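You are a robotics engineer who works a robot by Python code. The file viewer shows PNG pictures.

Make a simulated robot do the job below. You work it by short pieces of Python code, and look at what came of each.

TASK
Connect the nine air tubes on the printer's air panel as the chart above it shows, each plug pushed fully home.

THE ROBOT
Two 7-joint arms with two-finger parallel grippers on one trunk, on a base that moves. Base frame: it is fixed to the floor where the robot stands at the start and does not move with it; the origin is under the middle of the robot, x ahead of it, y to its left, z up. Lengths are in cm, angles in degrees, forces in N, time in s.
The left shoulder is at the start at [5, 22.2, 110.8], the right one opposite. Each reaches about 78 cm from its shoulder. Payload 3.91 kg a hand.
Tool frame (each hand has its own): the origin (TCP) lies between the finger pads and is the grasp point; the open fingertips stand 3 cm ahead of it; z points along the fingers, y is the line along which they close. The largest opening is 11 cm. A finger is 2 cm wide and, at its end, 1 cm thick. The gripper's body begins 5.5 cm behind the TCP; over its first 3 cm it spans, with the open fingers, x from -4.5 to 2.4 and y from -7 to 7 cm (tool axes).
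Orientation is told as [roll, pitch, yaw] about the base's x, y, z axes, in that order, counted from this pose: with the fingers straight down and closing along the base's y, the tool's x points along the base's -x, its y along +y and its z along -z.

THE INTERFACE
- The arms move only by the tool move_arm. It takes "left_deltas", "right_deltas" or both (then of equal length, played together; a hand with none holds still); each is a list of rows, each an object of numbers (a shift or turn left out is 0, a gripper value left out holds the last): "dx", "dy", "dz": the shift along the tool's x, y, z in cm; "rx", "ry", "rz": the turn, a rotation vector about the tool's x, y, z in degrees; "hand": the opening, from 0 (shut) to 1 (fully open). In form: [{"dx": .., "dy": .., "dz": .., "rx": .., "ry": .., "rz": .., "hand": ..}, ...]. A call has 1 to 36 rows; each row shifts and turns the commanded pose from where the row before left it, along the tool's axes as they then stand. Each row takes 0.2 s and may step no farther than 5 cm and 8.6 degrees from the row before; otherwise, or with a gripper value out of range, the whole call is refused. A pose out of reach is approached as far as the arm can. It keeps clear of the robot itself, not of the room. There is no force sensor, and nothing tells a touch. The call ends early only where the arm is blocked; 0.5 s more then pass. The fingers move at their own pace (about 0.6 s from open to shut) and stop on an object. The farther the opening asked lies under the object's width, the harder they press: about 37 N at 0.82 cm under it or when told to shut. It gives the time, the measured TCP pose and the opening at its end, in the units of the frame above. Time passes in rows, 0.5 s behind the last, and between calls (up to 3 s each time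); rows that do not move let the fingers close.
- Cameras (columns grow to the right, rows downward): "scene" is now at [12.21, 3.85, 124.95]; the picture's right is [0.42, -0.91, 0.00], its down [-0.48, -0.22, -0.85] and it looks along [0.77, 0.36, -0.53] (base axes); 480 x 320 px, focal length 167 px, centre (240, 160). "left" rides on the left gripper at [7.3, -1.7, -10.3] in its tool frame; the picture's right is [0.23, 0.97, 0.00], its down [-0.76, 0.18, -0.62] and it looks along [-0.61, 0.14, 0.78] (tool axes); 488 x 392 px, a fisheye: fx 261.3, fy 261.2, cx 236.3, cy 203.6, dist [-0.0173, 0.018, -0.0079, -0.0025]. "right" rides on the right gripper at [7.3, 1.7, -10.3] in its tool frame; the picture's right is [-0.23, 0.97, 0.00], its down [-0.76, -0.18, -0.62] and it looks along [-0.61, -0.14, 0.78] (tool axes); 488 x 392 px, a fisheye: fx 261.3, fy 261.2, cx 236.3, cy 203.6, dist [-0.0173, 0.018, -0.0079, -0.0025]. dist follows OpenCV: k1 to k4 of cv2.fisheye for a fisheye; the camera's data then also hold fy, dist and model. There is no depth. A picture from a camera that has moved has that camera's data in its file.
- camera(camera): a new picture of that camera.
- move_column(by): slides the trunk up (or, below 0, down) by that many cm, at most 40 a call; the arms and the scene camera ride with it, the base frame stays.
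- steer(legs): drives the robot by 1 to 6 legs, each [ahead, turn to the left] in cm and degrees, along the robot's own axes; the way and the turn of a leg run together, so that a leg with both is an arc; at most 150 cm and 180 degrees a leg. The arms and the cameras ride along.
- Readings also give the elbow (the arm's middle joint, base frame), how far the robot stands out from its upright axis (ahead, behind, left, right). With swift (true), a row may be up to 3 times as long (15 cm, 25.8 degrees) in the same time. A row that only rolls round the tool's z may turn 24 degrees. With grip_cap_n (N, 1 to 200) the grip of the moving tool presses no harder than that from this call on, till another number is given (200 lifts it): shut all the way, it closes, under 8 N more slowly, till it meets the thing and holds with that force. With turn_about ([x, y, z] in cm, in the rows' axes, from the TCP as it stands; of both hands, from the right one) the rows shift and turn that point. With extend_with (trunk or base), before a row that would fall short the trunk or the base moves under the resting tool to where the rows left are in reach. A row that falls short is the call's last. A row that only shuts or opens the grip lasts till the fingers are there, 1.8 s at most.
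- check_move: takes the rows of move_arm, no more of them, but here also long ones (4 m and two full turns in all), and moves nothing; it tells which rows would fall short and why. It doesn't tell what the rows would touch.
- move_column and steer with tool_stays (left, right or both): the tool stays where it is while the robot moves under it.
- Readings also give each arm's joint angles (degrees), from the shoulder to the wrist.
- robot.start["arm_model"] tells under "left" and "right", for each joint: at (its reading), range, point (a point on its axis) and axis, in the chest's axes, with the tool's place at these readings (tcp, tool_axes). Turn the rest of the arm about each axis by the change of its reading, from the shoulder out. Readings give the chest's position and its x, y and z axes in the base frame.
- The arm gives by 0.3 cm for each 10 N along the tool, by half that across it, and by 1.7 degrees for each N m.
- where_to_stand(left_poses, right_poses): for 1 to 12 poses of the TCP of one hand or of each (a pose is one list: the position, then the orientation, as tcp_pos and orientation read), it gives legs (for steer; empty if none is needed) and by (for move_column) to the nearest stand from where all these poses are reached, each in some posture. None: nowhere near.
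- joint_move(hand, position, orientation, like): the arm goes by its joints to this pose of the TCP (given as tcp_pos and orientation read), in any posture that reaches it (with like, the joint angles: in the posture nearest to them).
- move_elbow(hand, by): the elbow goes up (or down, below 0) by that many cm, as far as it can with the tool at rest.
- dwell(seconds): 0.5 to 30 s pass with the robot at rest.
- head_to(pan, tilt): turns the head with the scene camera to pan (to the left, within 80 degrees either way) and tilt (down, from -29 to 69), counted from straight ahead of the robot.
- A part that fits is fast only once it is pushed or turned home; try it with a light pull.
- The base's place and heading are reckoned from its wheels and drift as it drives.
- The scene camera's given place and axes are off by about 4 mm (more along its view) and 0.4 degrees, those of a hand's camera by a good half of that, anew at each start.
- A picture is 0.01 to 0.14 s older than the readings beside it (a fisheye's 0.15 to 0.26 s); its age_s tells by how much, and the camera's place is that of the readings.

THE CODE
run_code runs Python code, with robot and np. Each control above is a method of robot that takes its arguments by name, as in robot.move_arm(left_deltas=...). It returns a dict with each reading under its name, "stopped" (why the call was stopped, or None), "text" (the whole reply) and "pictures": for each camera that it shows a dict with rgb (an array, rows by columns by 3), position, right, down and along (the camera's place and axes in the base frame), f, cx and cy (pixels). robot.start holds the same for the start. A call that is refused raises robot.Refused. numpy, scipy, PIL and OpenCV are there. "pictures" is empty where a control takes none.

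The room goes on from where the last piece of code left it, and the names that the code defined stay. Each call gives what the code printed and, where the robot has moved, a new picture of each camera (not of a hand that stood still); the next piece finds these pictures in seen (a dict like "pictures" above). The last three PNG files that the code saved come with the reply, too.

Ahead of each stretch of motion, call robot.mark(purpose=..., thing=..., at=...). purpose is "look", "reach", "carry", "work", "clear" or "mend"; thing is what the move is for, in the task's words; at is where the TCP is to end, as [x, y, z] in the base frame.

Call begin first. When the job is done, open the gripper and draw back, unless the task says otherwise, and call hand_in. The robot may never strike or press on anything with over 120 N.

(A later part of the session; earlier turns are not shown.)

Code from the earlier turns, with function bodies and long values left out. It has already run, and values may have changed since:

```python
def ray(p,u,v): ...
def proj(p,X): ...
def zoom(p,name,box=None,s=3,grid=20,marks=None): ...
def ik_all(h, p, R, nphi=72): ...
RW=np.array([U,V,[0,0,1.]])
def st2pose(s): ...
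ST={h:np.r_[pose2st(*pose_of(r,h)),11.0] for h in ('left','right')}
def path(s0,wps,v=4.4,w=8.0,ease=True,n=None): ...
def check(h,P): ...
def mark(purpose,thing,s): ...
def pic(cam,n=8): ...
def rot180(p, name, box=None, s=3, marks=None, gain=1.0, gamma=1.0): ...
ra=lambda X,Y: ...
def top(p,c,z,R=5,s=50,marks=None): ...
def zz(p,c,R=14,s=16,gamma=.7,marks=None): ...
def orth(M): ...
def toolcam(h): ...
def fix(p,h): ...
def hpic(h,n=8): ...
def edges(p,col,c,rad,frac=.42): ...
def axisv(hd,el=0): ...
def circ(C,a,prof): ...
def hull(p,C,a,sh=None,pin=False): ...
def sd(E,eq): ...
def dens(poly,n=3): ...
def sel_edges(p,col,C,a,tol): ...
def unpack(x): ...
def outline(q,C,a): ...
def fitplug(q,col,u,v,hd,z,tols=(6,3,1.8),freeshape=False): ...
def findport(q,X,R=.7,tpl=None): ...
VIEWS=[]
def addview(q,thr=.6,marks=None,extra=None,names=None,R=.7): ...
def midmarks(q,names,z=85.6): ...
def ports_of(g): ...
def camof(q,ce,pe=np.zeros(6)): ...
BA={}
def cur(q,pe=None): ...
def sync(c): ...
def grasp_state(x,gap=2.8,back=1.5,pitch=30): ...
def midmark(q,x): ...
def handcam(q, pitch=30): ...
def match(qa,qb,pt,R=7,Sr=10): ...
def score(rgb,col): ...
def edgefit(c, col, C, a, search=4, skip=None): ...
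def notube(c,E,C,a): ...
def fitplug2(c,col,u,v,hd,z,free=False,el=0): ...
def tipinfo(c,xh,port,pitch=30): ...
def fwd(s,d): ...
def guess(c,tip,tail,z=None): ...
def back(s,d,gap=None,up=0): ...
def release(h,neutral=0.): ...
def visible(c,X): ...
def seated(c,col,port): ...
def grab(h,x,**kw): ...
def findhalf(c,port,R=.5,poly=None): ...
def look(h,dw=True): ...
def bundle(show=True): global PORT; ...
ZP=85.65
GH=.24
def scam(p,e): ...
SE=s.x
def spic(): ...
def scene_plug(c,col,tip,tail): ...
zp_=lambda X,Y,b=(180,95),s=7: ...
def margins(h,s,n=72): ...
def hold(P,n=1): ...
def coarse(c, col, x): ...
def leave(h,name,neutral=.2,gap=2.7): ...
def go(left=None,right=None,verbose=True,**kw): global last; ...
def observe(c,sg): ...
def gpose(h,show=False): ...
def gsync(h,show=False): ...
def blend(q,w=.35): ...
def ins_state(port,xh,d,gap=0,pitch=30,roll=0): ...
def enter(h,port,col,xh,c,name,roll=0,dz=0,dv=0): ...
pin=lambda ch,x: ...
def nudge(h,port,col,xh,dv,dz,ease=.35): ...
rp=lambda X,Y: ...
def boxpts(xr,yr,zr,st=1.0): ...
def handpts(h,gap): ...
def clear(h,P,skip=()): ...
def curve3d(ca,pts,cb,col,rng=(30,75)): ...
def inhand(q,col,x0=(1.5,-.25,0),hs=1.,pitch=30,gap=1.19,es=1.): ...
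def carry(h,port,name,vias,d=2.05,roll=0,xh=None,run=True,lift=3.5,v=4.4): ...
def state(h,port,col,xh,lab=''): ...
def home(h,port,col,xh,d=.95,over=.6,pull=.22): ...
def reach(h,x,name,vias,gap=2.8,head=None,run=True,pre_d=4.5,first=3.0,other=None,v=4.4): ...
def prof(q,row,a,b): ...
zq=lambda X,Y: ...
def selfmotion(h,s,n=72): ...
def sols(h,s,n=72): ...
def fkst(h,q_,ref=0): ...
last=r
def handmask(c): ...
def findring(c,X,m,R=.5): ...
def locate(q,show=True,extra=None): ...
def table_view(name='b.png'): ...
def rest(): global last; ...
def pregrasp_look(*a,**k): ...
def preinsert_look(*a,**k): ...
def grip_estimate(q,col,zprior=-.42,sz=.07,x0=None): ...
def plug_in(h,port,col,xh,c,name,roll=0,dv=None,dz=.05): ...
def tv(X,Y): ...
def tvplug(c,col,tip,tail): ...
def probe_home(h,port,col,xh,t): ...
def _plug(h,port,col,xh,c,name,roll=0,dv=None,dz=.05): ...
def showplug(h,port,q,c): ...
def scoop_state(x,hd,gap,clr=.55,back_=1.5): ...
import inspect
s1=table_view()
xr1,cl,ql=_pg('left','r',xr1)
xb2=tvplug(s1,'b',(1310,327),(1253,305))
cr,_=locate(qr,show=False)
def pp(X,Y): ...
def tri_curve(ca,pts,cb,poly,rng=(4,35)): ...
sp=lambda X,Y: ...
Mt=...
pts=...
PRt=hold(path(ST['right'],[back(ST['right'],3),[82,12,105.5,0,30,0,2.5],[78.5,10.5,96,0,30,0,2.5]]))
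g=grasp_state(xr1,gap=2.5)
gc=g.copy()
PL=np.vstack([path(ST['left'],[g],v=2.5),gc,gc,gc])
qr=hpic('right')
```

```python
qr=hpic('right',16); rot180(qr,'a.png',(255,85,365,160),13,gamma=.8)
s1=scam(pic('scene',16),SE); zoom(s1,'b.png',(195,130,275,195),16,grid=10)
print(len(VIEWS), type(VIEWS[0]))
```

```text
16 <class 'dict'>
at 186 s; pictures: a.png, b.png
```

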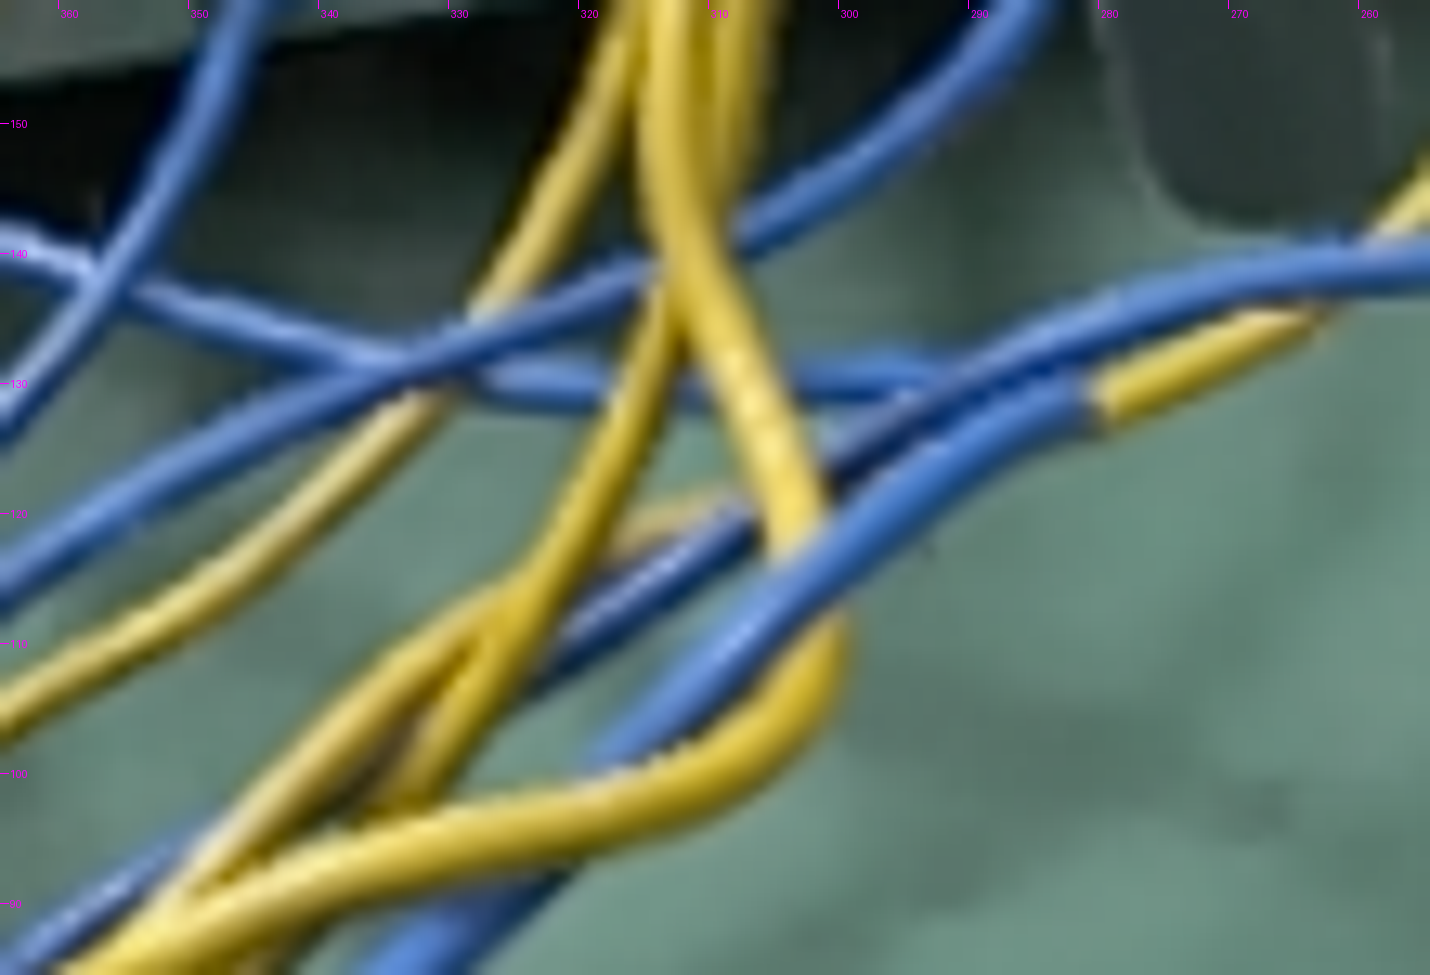

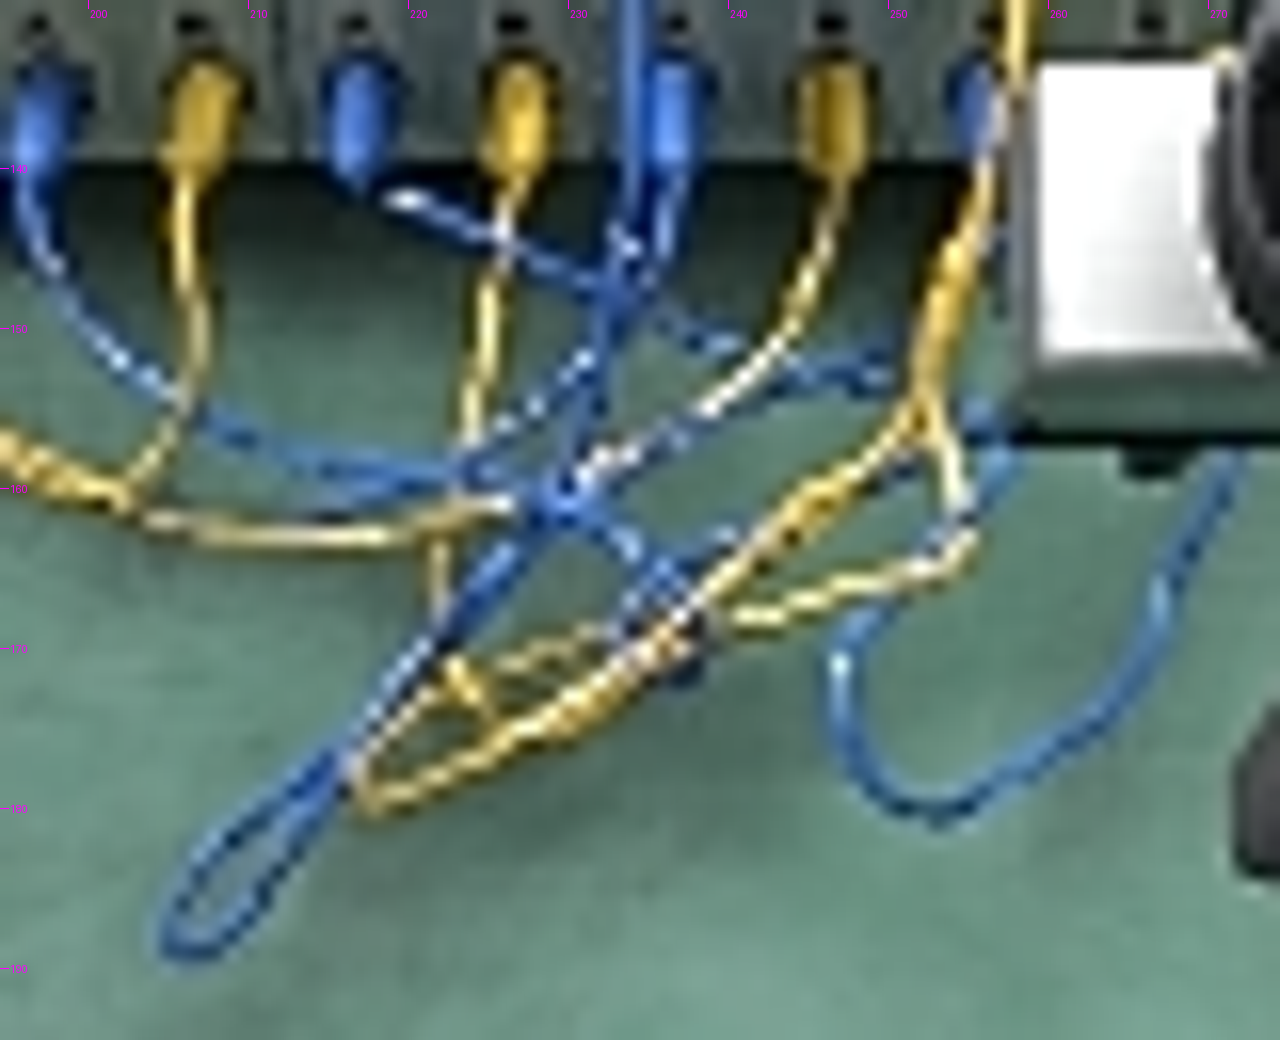

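```python
P=carry('left','P','red tube plug to valve block P',[[66,43,93.5,-110],[77,43,94.5,-35]])
xh,c,q,ob=preinsert_look('left','P','r')
```

```text
23 every row is in reach {'body': (3.5, 'cyl'), 'wrist': (6.9, 'cyl'), 'cam': (8.3, 'table'), 'fing': (1.9, 'V1A')}
left cmd [92.09 40.69 90.26 -0.3  30.    0.    0.  ] meas-cmd [ 0.24  0.11 -0.01  0.3   0.1   0.17] gap 1.22 q [61.4, 38.8, -70.5, 87.8, 45.4, -69.2, 49.6] elbow [ 60.  60. 110.] chest z 120.7 t 190.8
free fit [ 1.31 -0.27  0.  ] res 0.2 33 -> used [ 1.65 -0.45  0.  ]
pose corr [-0.13 -0.14  0.04  0.06  0.   -0.02] {'V1A': (0.96, 0.28, [-0.0, -0.1]), 'V1B': (0.96, 0.29, [-0.0, -0.1]), 'V2A': (0.92, 0.35, [0.0, -0.1]), 'P': (0.68, 0.17, [-0.6, 0.9]), 'REG': (0.64, 1.0, [0.1, 0.1])}
{'shoulder': array([-1.96,  0.03,  0.1 ]), 'tip': array([-0.66,  0.03,  0.1 ]), 'head': 0.1, 'el': 0.2}
at 192 s; pictures: scene, left, a.png
```

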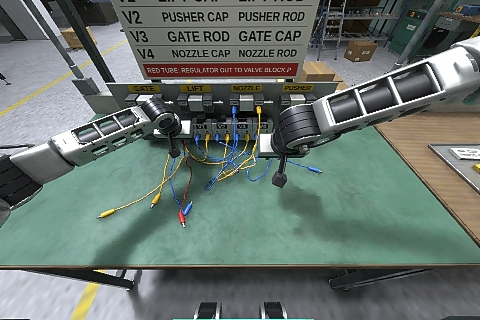

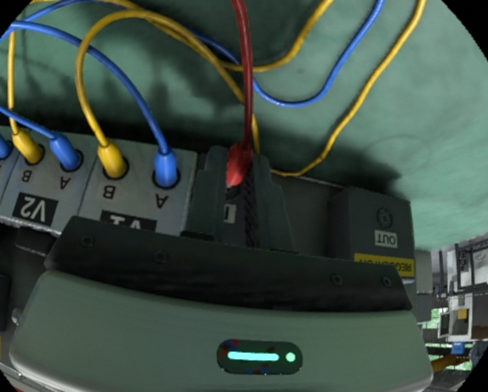

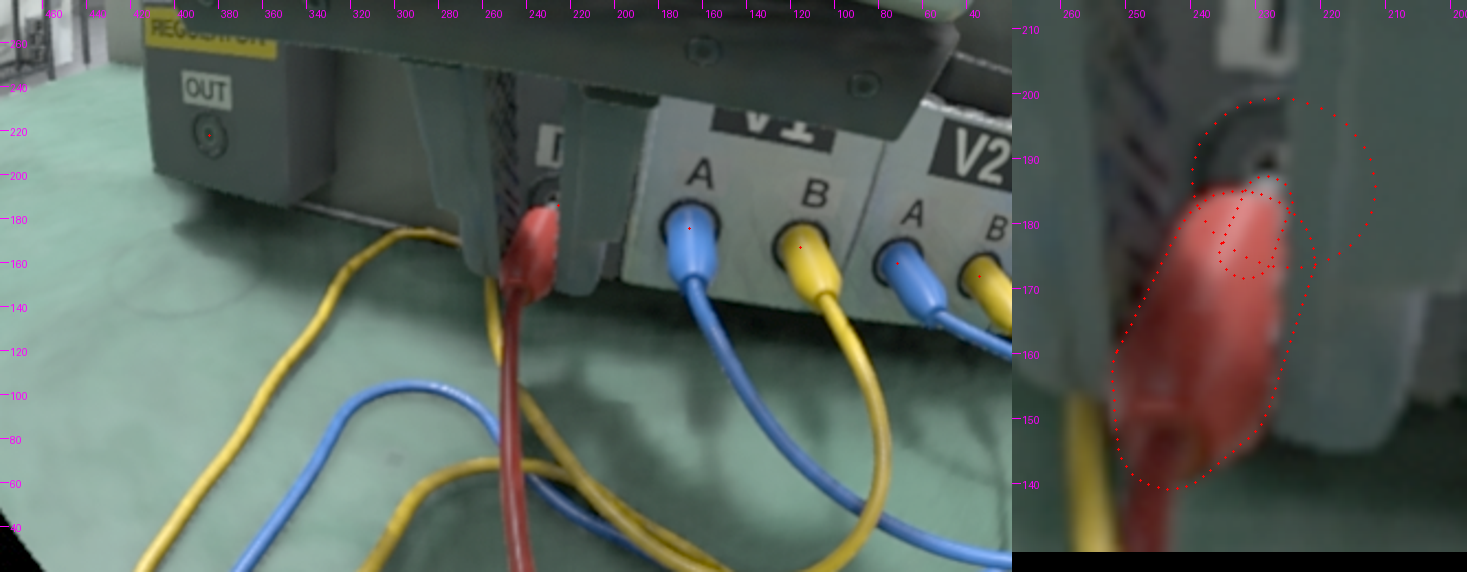

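```python
ok,q,c=plug_in('left','P','r',xh,c,'red tube plug into valve block P')
s1=table_view()
```

```text
entered {'shoulder': array([-1.04,  0.  ,  0.1 ]), 'tip': array([0.26, 0.01, 0.09]), 'head': 0.3, 'el': -0.4} in hand [ 1.5  -0.45 -0.39] ports ['V1A', 'V1B', 'V2A', 'REG'] meas-cmd [-0.18  0.29  0.01  0.4  -0.4  -0.17]
after pull {'shoulder': array([ 0.04, -0.01,  0.09]), 'tip': array([ 1.34, -0.01,  0.09]), 'head': 0.3, 'el': 0.2} in hand [ 1.55 -0.45 -0.35] ports ['V1A', 'V1B', 'V2A', 'V2B', 'REG'] meas-cmd [ 0.31  0.17  0.05  0.2   0.1  -0.35]
OK
at 194 s; pictures: scene, left, a.png, b.png
```

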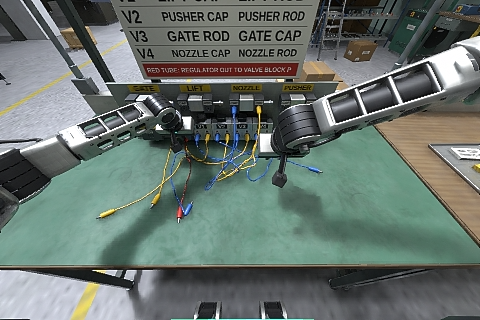

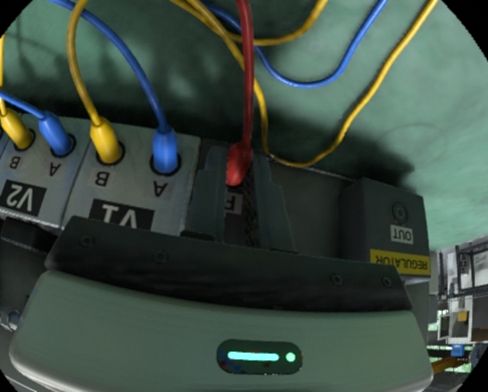

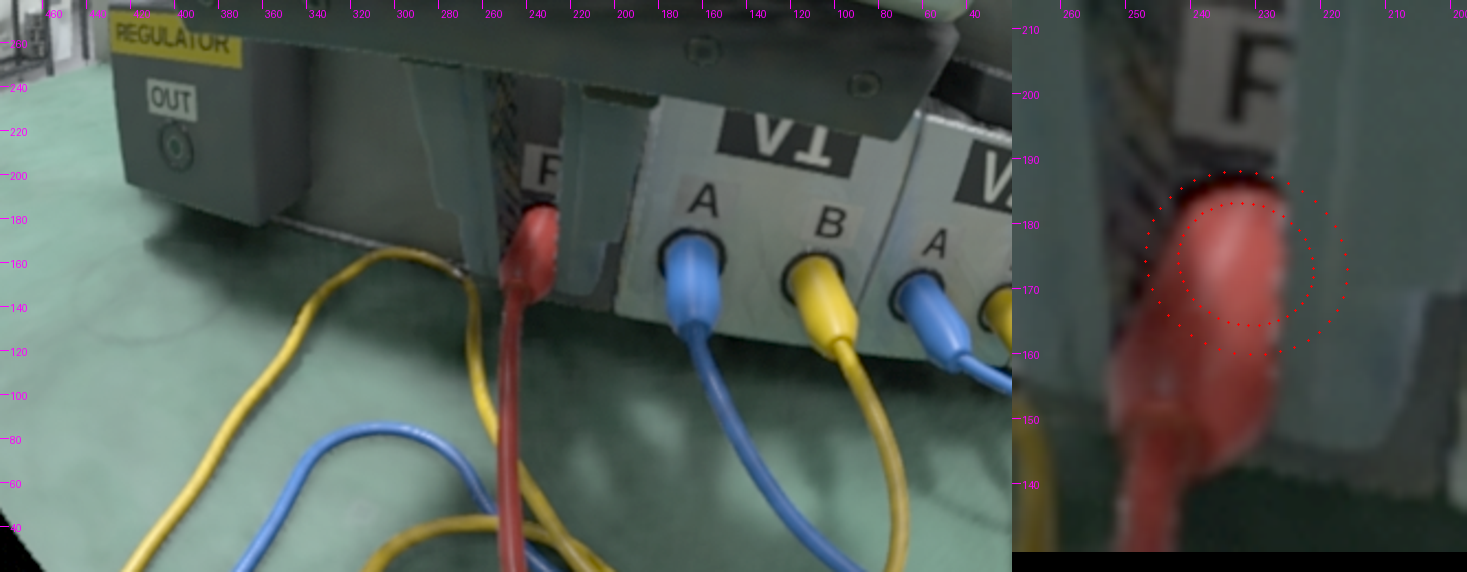

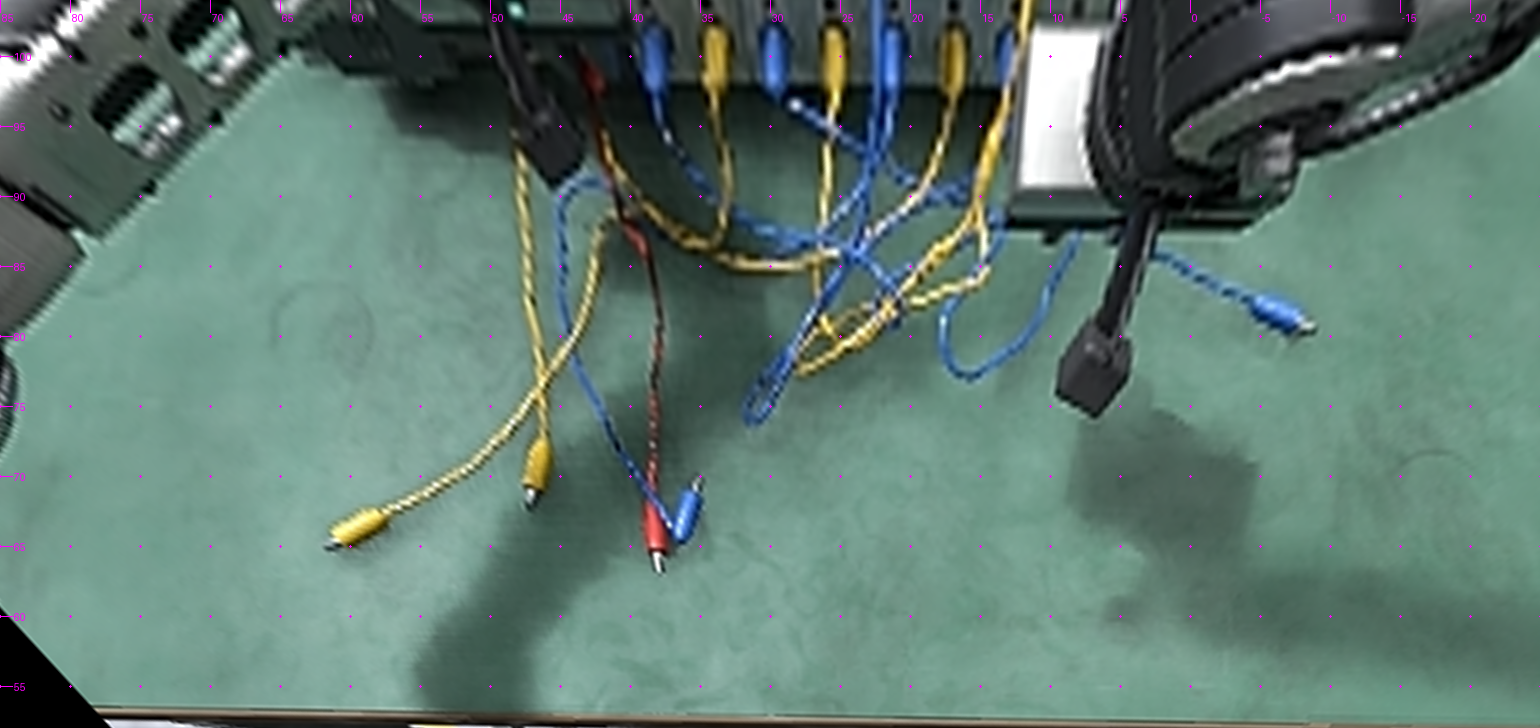

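```python
xl2=tvplug(s1,'b',(700,479),(680,542)); xr2=tvplug(s1,'r',(659,572),(652,503)); print(xl2,xr2)
gsync('left'); leave('left','red tube plug in P',neutral=.22,gap=2.4)
P=reach('left',xl2,'blue tube plug for GATE ROD',[[83,40,97,-5]],gap=2.4)
xl2,cl,ql=pregrasp_look('left','b',xl2)
rot180(ql,'b.png',(150,60,330,200),7,gamma=.75)
```

```text
[ 68.43858378  35.51909483 -16.14443023] [  64.80948428   38.01197523 -172.05961209]
11 left hand would fall short: row 9, 10 (row 9: joint 4 at its end (1 is at the shoulder); short by 2.0 cm and 1.0 degrees; the last pose is in reach with the trunk moved by -30.0 cm; with extend_with the robot looks for a place from which the rows are in reach) {'body': (5.4, 'cyl'), 'wrist': (9.7, 'cyl'), 'cam': (9.8, 'table'), 'fing': (4.2, 'P')}
NOT RUN
chain-reading [-0.06 -0.    0.1 ] [-0.04 -0.06  0.18]
plug [107.54  40.57  -0.14] moved [39.1   5.05 16.  ] res 0.0 0
at 195 s; pictures: scene, left, a.png, b.png
```

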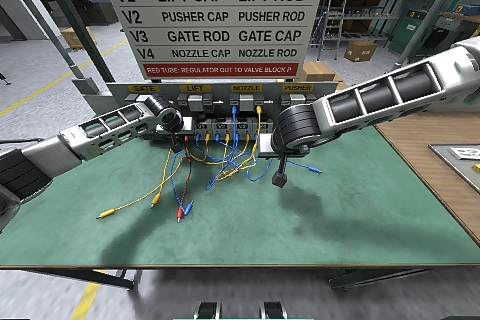

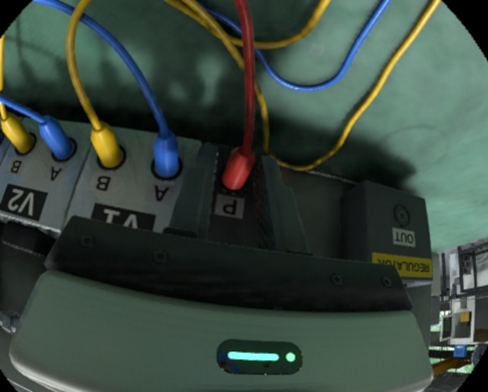

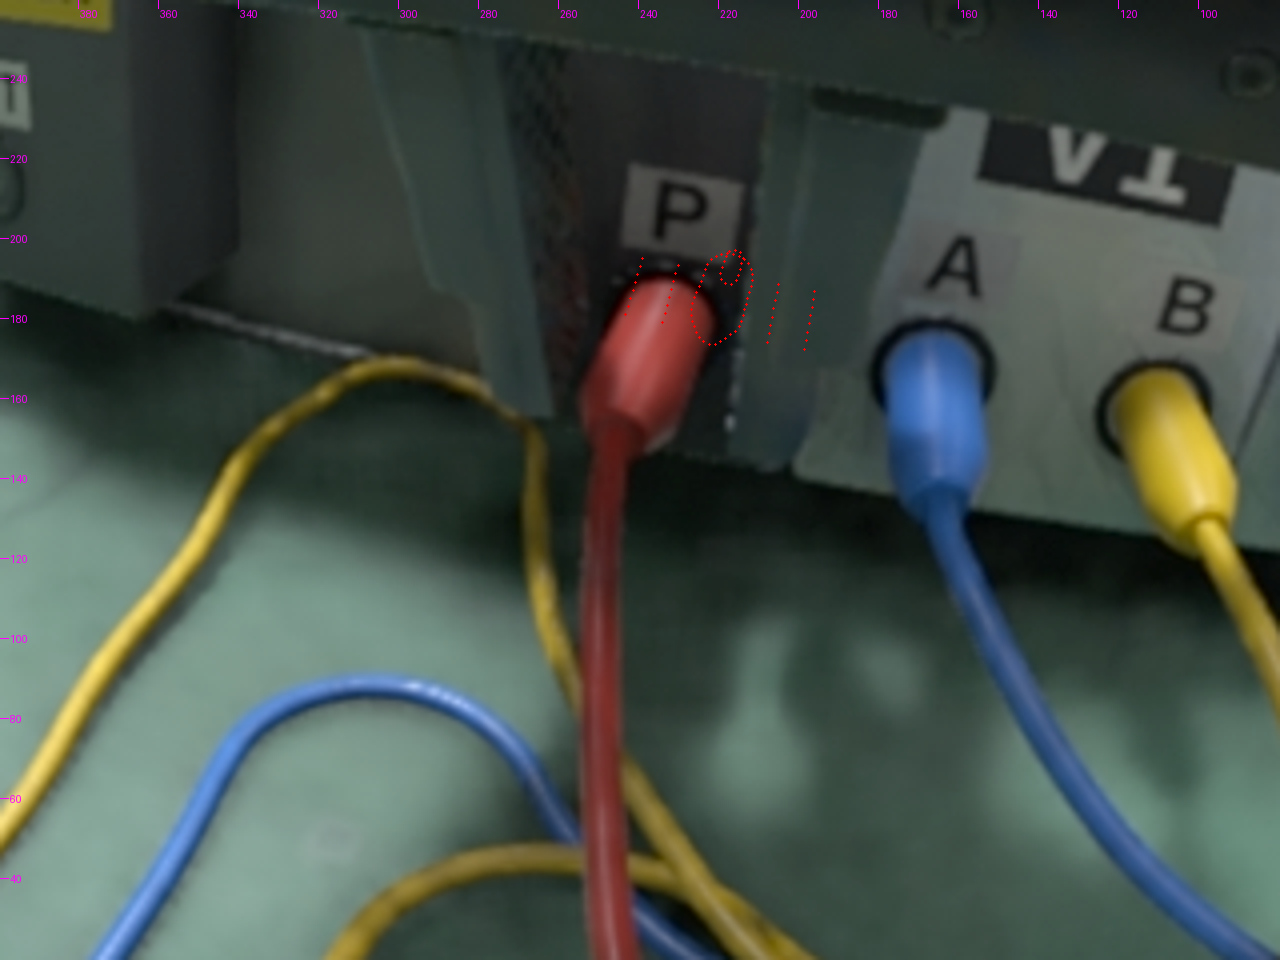

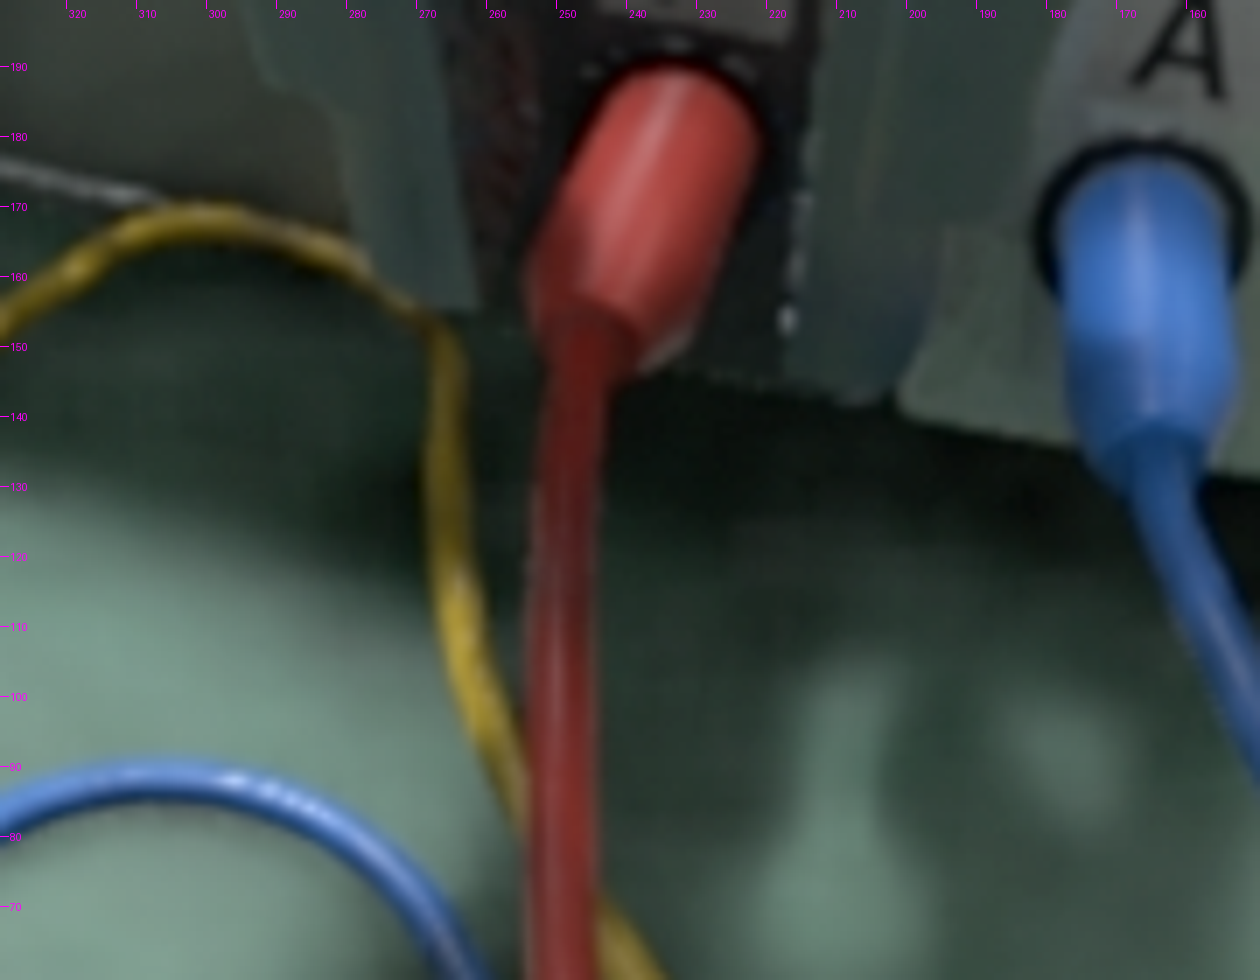

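```python
xl2=np.array([68.44,35.52,-16.1])
print(last['chest position'],last['chest axes'],last['left_joint angles'])
print(robot.start['arm_model']['left'])
def marg(h,s,dch=(0,0,0),n=72):
    p,R=st2pose(s); ch=RW@np.array(last['chest position'])+np.array(dch); Rc=RW@np.array(last['chest axes']).T
    r=ik_all(h,Rc.T@(p-ch),Rc.T@R,n); return (round(r[0][0]),r[0][1].round(0).tolist()) if r else None
g=grasp_state(xl2)
for dz in (0,4,8,12):
    print(dz,[marg('left',back(g,d),(0,0,dz)) for d in (0,2.5,4.5)])
for hd in (-30,-45,-60):
    g2=g.copy(); g2[3]=hd; print(hd,[marg('left',back(g2,d)) for d in (0,2.5,4.5)])
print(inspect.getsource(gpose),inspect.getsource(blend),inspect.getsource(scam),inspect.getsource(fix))
```

```text
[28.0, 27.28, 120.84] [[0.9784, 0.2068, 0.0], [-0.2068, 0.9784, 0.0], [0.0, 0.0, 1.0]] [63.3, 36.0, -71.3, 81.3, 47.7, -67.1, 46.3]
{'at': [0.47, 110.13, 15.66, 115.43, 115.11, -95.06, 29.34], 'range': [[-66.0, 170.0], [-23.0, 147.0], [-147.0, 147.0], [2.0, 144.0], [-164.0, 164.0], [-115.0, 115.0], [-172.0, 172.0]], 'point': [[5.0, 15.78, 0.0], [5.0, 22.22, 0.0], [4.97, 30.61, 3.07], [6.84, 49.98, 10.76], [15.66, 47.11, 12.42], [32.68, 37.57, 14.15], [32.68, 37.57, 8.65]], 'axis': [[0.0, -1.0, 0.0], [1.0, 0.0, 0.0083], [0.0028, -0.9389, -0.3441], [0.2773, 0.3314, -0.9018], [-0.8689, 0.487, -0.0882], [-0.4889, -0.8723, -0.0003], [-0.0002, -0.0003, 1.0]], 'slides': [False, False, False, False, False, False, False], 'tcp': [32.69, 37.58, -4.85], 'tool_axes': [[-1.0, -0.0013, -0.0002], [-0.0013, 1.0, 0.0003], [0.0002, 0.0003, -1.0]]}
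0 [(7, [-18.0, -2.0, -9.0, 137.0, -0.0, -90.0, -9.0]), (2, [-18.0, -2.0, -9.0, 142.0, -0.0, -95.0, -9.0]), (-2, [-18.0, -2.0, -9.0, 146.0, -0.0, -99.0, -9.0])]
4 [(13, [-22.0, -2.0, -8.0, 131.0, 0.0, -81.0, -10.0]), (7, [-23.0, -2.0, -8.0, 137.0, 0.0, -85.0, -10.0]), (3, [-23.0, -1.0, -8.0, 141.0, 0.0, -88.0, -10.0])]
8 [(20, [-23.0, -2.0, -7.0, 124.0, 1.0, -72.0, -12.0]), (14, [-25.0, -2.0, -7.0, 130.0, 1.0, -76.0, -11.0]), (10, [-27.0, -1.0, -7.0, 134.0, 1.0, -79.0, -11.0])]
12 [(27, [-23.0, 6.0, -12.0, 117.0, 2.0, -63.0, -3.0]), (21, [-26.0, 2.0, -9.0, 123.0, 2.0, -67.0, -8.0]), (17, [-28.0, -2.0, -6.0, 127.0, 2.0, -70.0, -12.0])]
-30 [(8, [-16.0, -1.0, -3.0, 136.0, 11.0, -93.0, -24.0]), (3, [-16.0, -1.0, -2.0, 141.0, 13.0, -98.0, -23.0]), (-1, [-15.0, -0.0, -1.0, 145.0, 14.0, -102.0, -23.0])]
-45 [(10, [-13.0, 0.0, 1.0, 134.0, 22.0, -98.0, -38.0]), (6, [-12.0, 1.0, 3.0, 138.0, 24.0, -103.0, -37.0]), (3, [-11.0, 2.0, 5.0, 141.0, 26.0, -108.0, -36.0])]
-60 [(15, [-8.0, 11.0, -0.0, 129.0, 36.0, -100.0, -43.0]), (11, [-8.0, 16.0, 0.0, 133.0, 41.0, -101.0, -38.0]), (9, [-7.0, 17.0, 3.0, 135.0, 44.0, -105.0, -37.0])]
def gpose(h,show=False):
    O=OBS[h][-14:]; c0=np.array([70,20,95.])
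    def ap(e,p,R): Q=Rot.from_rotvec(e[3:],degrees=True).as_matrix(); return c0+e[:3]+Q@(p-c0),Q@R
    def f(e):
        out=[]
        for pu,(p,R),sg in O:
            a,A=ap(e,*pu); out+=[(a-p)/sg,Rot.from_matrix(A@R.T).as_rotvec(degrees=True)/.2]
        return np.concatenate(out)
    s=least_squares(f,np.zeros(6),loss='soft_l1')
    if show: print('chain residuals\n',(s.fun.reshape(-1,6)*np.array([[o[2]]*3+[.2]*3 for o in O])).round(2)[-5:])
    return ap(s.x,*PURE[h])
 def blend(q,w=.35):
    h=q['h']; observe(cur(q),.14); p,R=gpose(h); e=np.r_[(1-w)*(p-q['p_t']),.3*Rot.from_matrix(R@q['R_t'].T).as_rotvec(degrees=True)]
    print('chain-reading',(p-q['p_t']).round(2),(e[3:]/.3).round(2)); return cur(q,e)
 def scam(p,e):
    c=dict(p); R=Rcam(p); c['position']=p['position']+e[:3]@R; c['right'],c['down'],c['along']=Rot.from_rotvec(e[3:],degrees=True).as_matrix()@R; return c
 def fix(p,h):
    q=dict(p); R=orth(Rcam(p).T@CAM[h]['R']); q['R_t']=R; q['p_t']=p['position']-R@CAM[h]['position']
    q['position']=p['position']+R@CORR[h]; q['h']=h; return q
at 195 s; pictures: none, as the robot has not moved
```

```python
def sweep_states(x,hd,gap,a0=2.95,clr=.45):
    tail=np.array([x[0],x[1],0])-3.44*axisv(x[2]); a=axisv(hd); l=axisv(hd+90); th=np.radians(x[2]-hd)
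    lat=4.74*np.sin(th)+.2+clr-gap/2
    z=np.array([0,0,BA['zp']+GH+.2])
    return np.r_[tail+a0*a+lat*l+z,hd,30,0,gap], np.r_[tail+2.1*a+(.45-gap/2)*l+z,hd,30,0,gap]
g0,g1=sweep_states(xl2,-60,4.0); print(g0,g1)
gsync('left')
P=hold(path(ST['left'],[back(ST['left'],3),[83,40,97.5,-12,30,0,3],back(g0,4.5)])); print(len(P),check('left',P),clear('left',P[1:]))
print(check('left',np.vstack([P,g0,g1])))
```

```text
[ 68.28717247  34.8875498   86.09       -60.          30.           0.           4.        ] [ 64.84258033  33.88030906  86.09       -60.          30.           0.           4.        ]
12 every row is in reach {'body': (5.5, 'cyl'), 'wrist': (10.1, 'cyl'), 'cam': (10.0, 'table'), 'fing': (4.5, 'valves')}
every row is in reach
at 195 s; pictures: scene
```

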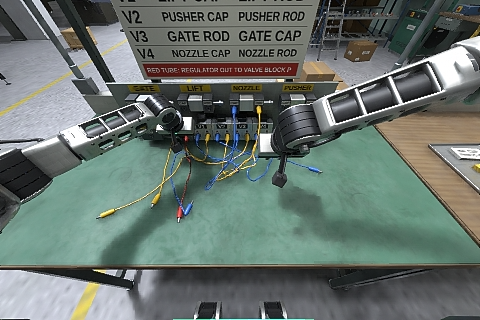

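```python
mark('reach','blue tube plug for GATE ROD',g1)
go(left=P); rest()
ql=hpic('left'); cl=blend(ql)
xl2,e,k=fitplug2(cl,'b',*coarse(cl,'b',xl2),ZP); print(xl2[:3],e,k)
g0,g1=sweep_states(xl2,-60,4.0)
def foot(s,z=85.65):
    out=[]; a=axisv(s[3]); l=axisv(s[3]+90); G=np.array([s[0],s[1],z])
    for sg in(-1,1):
        for b in (s[6]/2,s[6]/2+1):
            out+=[G+t*a+sg*b*l for t in np.linspace(-.95,.77,8)]
    return np.array(out)
rot180(ql,'a.png',(130,70,340,215),6.5,gamma=.75,marks=np.vstack([outline(cl,[xl2[0],xl2[1],ZP],axisv(xl2[2])),proj(cl,foot(g0))]))
```

```text
left cmd [ 67.16  36.84  89.99 -60.    30.     0.     4.  ] meas-cmd [ 0.1  -0.18 -0.03  0.3   0.   -0.17] gap 3.93 q [49.7, 71.0, -75.7, 133.2, 62.4, -51.4, 3.9] elbow [ 48.  70. 114.] chest z 120.67 t 198.3
chain-reading [-0.14  0.22  0.1 ] [ 0.03 -0.09 -0.18]
[ 68.49040235  35.18926726 -12.50575863] 0.08689879323204153 52
at 199 s; pictures: scene, left, a.png
```

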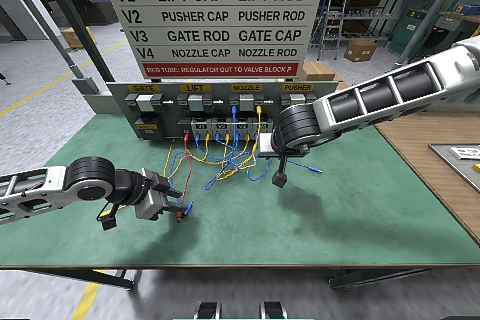

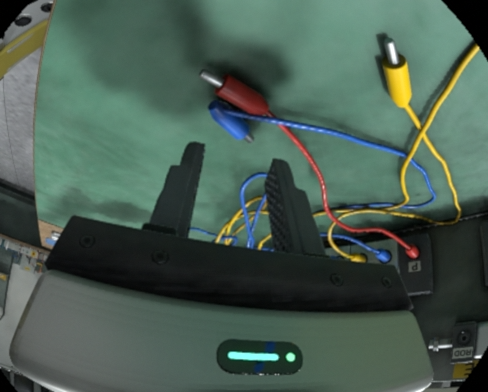

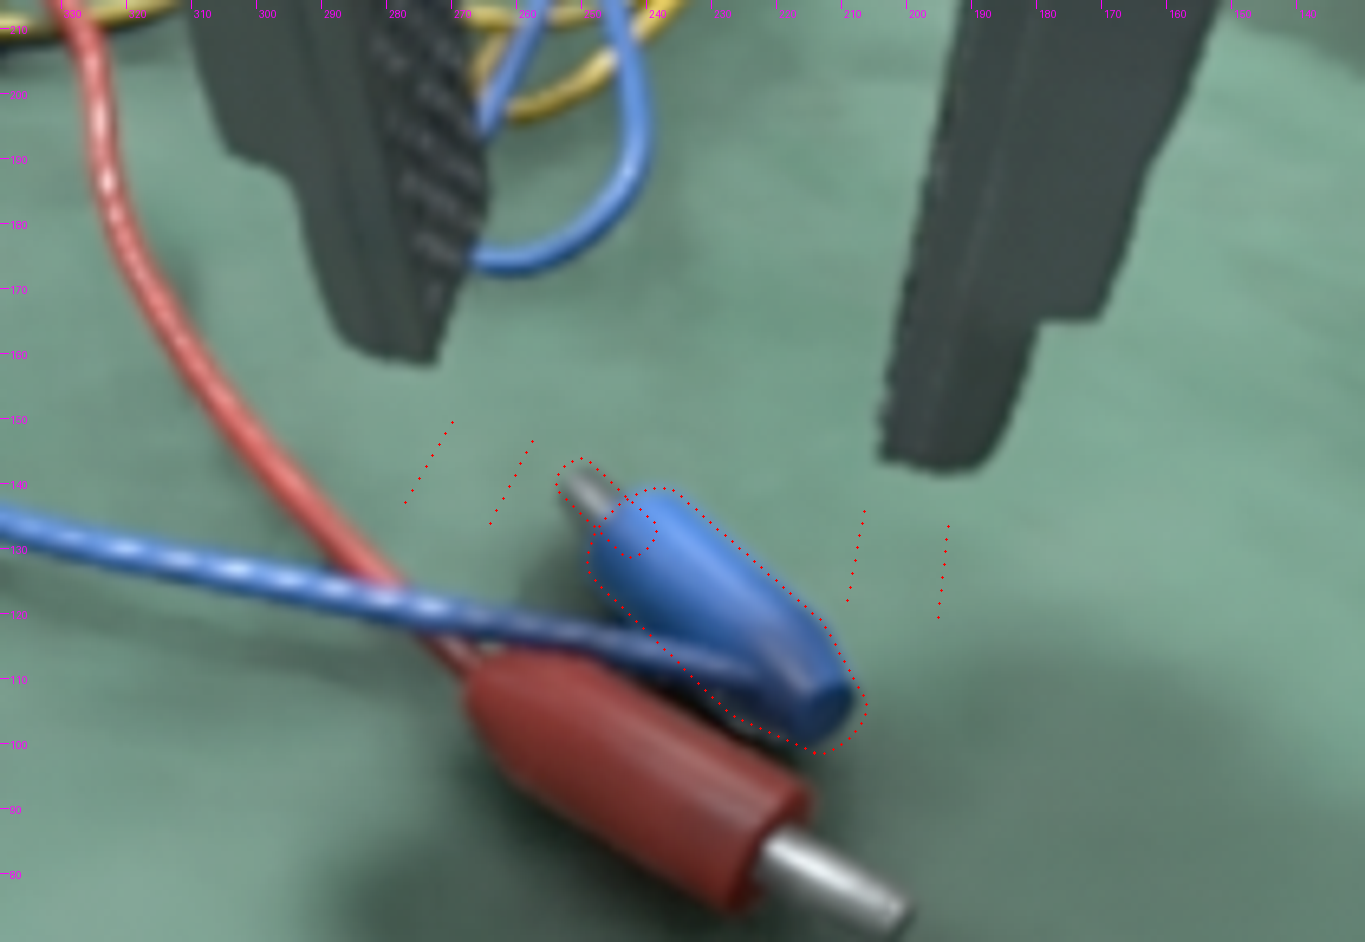

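```python
sync(cl)
gm=g0*.45+g1*.55; gm[:2]+=.3*axisv(-60)[:2]
P=np.vstack([path(ST['left'],[g0],v=2.6),path(g0,[gm,g1],v=1.3,ease=False),g1])
go(left=P); rest()
ql=hpic('left'); cl=blend(ql)
tail=np.array([xl2[0],xl2[1],0])-3.44*axisv(xl2[2]); x0=np.r_[(tail+3.44*axisv(-60))[:2],-60]
try:
    x2,e,k=fitplug2(cl,'b',*coarse(cl,'b',x0),ZP); print(x2[:3],e,k,x0)
except Exception as ex: print(ex); x2=x0
rot180(ql,'a.png',(130,70,340,215),6.5,gamma=.75,marks=outline(cl,[x2[0],x2[1],ZP],axisv(x2[2])))
```

```text
left cmd [ 64.84  33.34  86.09 -60.    30.     0.     4.  ] meas-cmd [ 0.05  0.05 -0.14  0.35  0.   -0.09] gap 3.93 q [43.3, 64.1, -79.9, 133.4, 46.3, -51.3, 14.1] elbow [ 49.  69. 110.] chest z 120.88 t 200.3
chain-reading [-0.1  -0.02  0.02] [ 0.07 -0.2  -0.4 ]
[ 65.99098565  33.94915121 -48.1710933 ] 0.1358251576625662 69 [ 66.85201893  32.95502969 -60.        ]
at 201 s; pictures: scene, left, a.png
```

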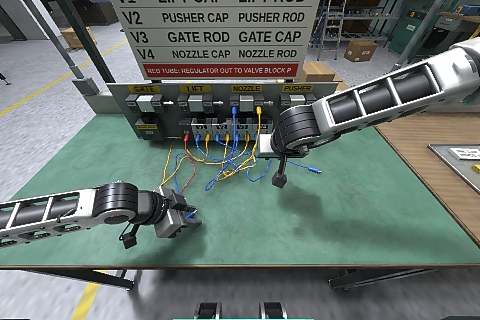

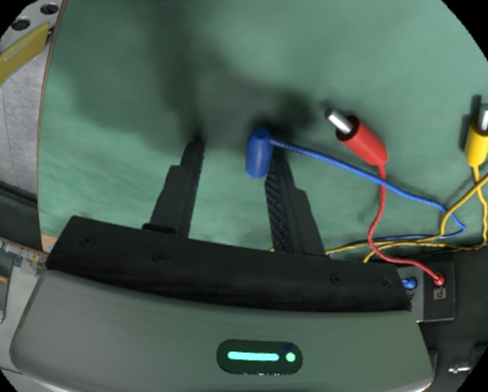

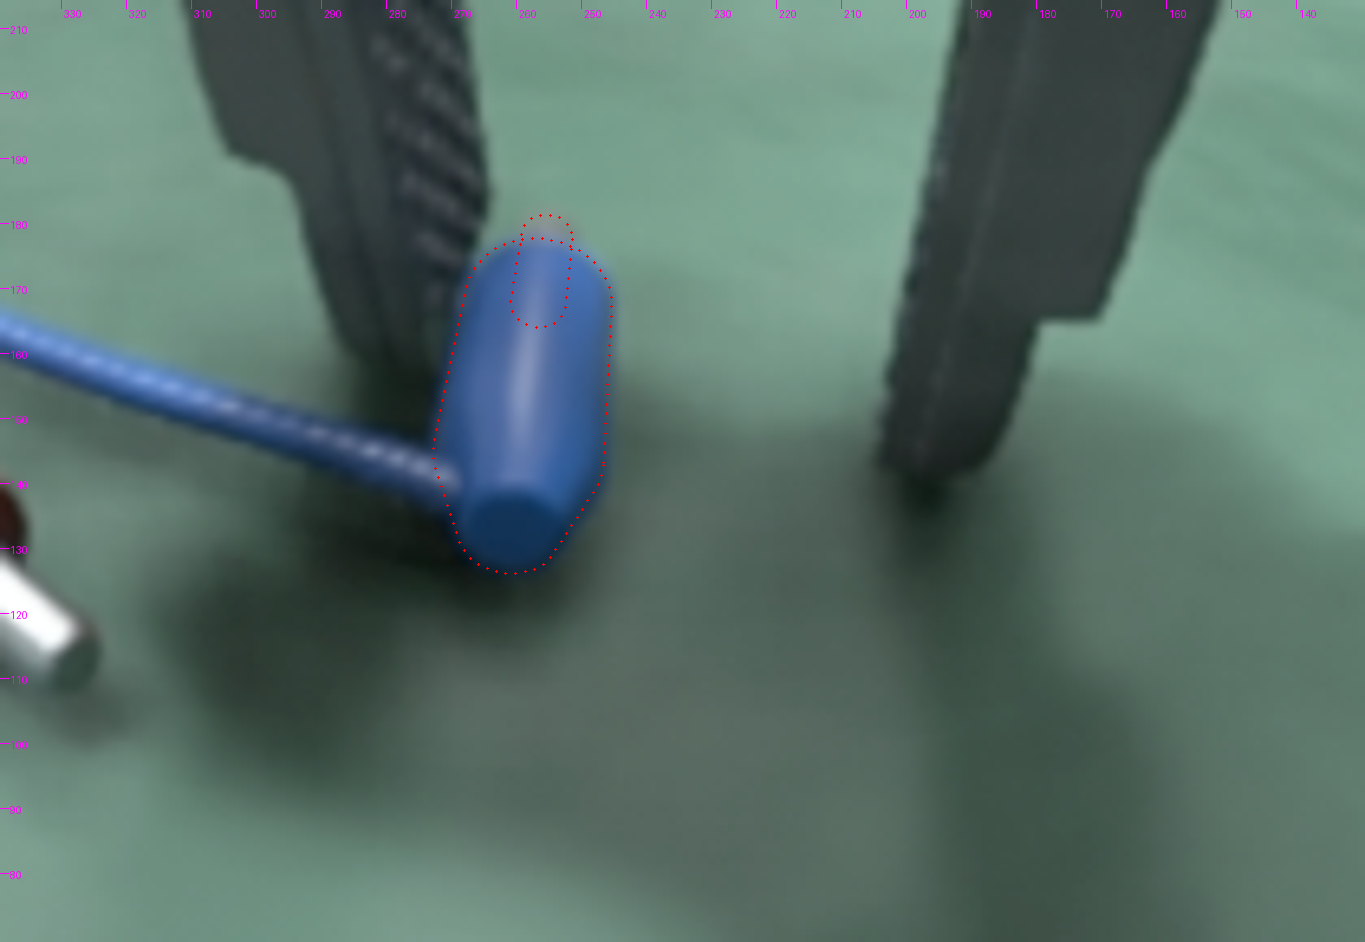

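```python
sync(cl)
g=grasp_state(x2,gap=2.4,back=1.45); g[3]=-52; g[:2]-=.2*axisv(-52+90)[:2]
gc=g.copy(); gc[6]=0
P=np.vstack([path(ST['left'],[g],n=3),gc]); print(P.round(2),check('left',P))
r=go(left=P)
ql=hpic('left'); xh,ch,xf=grip_estimate(ql,'b')
rot180(ql,'a.png',(170,90,300,215),7,gamma=.7,marks=outline(ch,[xf[0],0,xf[1]],axisv(0,xf[2])))
```

```text
[[ 64.84  33.86  86.05 -57.57  29.99  -0.06   3.54]
 [ 64.86  34.63  85.93 -53.44  30.    -0.02   2.69]
 [ 64.87  34.91  85.89 -52.    30.     0.     2.4 ]
 [ 64.87  34.91  85.89 -52.    30.     0.     0.  ]] every row is in reach
left cmd [ 64.87  34.91  85.89 -52.    30.     0.     0.  ] meas-cmd [-0.01 -0.31  0.09  0.    0.    0.  ] gap 1.26 q [40.1, 66.1, -78.3, 135.5, 39.7, -52.3, 23.9] elbow [ 47.  69. 110.] chest z 120.88 t 202.7
free fit [ 0.21 -0.28  3.33] res 0.33 46 -> used [ 0.55 -0.47  1.  ]
at 203 s; pictures: scene, left, a.png
```

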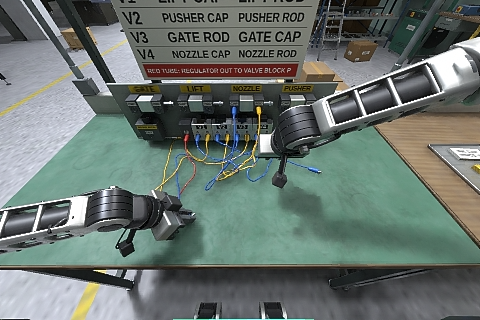

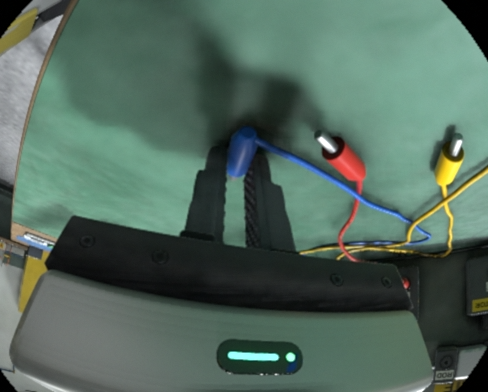

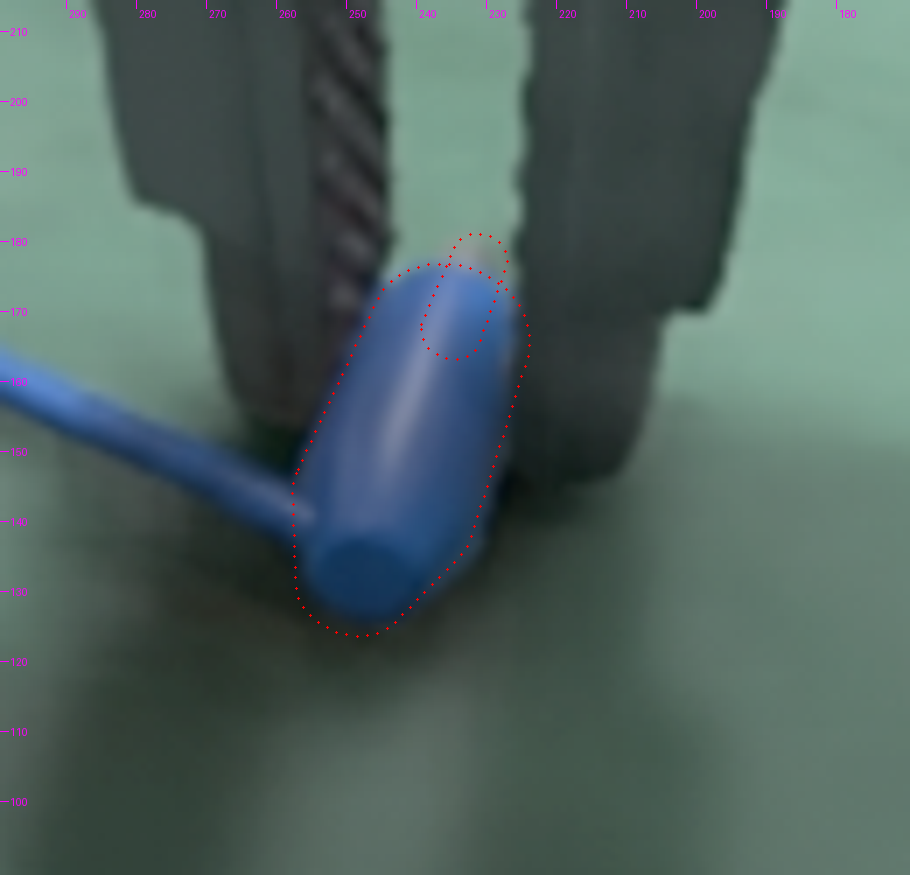

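```python
cl=blend(ql)
def onz(c,px,z):
    d=ray(c,*px); return c['position']+d*(z-c['position'][2])/d[2]
for px in [(247,132),(255,141),(275,152),(295,163),(330,180),(357,196)]: 
    X=onz(cl,px,85.75); print(px,X.round(2),'along',round((X-ST['left'][:3])@axisv(-52),2),'lat',round((X-ST['left'][:3])@axisv(38),2))
t=onz(cl,(317,134),85.65); b=onz(cl,(359,178),85.65); print('red',t,b)
hd=np.degrees(np.arctan2(*(t-b)[[1,0]])); x0=np.r_[(t-1.3*axisv(hd))[:2],hd]
xr2,e,k=fitplug2(cl,'r',*coarse(cl,'r',x0),ZP); print(xr2[:3],e,k)
s1=table_view()
```

```text
chain-reading [ 0.02  0.04 -0.21] [-0.03 -0.13 -0.26]
(247, 132) [62.72 37.38 85.75] along -3.28 lat -0.17
(255, 141) [63.49 37.27 85.75] along -2.71 lat 0.37
(275, 152) [64.78 37.59 85.75] along -2.17 lat 1.58
(295, 163) [66.2  37.97 85.75] along -1.59 lat 2.94
(330, 180) [68.88 38.95 85.75] along -0.72 lat 5.65
(357, 196) [71.86 39.81 85.75] along 0.44 lat 8.53
red [64.55018464 40.09703938 85.65      ] [69.58416975 40.62961237 85.65      ]
Traceback (most recent call last):
  File "code112", line 8, in <module>
    xr2,e,k=fitplug2(cl,'r',*coarse(cl,'r',x0),ZP); print(xr2[:3],e,k)
                             ~~~~~~^^^^^^^^^^^
  File "code43", line 18, in coarse
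    if r[i,j]>best[0]: best=(r[i,j],(*onz(c,pc[0]+j-Sr,pc[1]+i-Sr,ZP)[:2],x[2]+dh))
                                      ~~~^^^^^^^^^^^^^^^^^^^^^^^^^^^^
TypeError: onz() takes 3 positional arguments but 4 were given
at 203 s; pictures: none, as the robot has not moved
```

```python
def onz(c,x,y,z):
    d=ray(c,x,y); return c['position']+d*(z-c['position'][2])/d[2]
xr2,e,k=fitplug2(cl,'r',*coarse(cl,'r',x0),ZP); print(xr2[:3],e,k)
s1=table_view()
```

```text
[  65.95799696   40.31647981 -172.47654311] 0.16952565141515663 60
at 203 s; pictures: b.png
```

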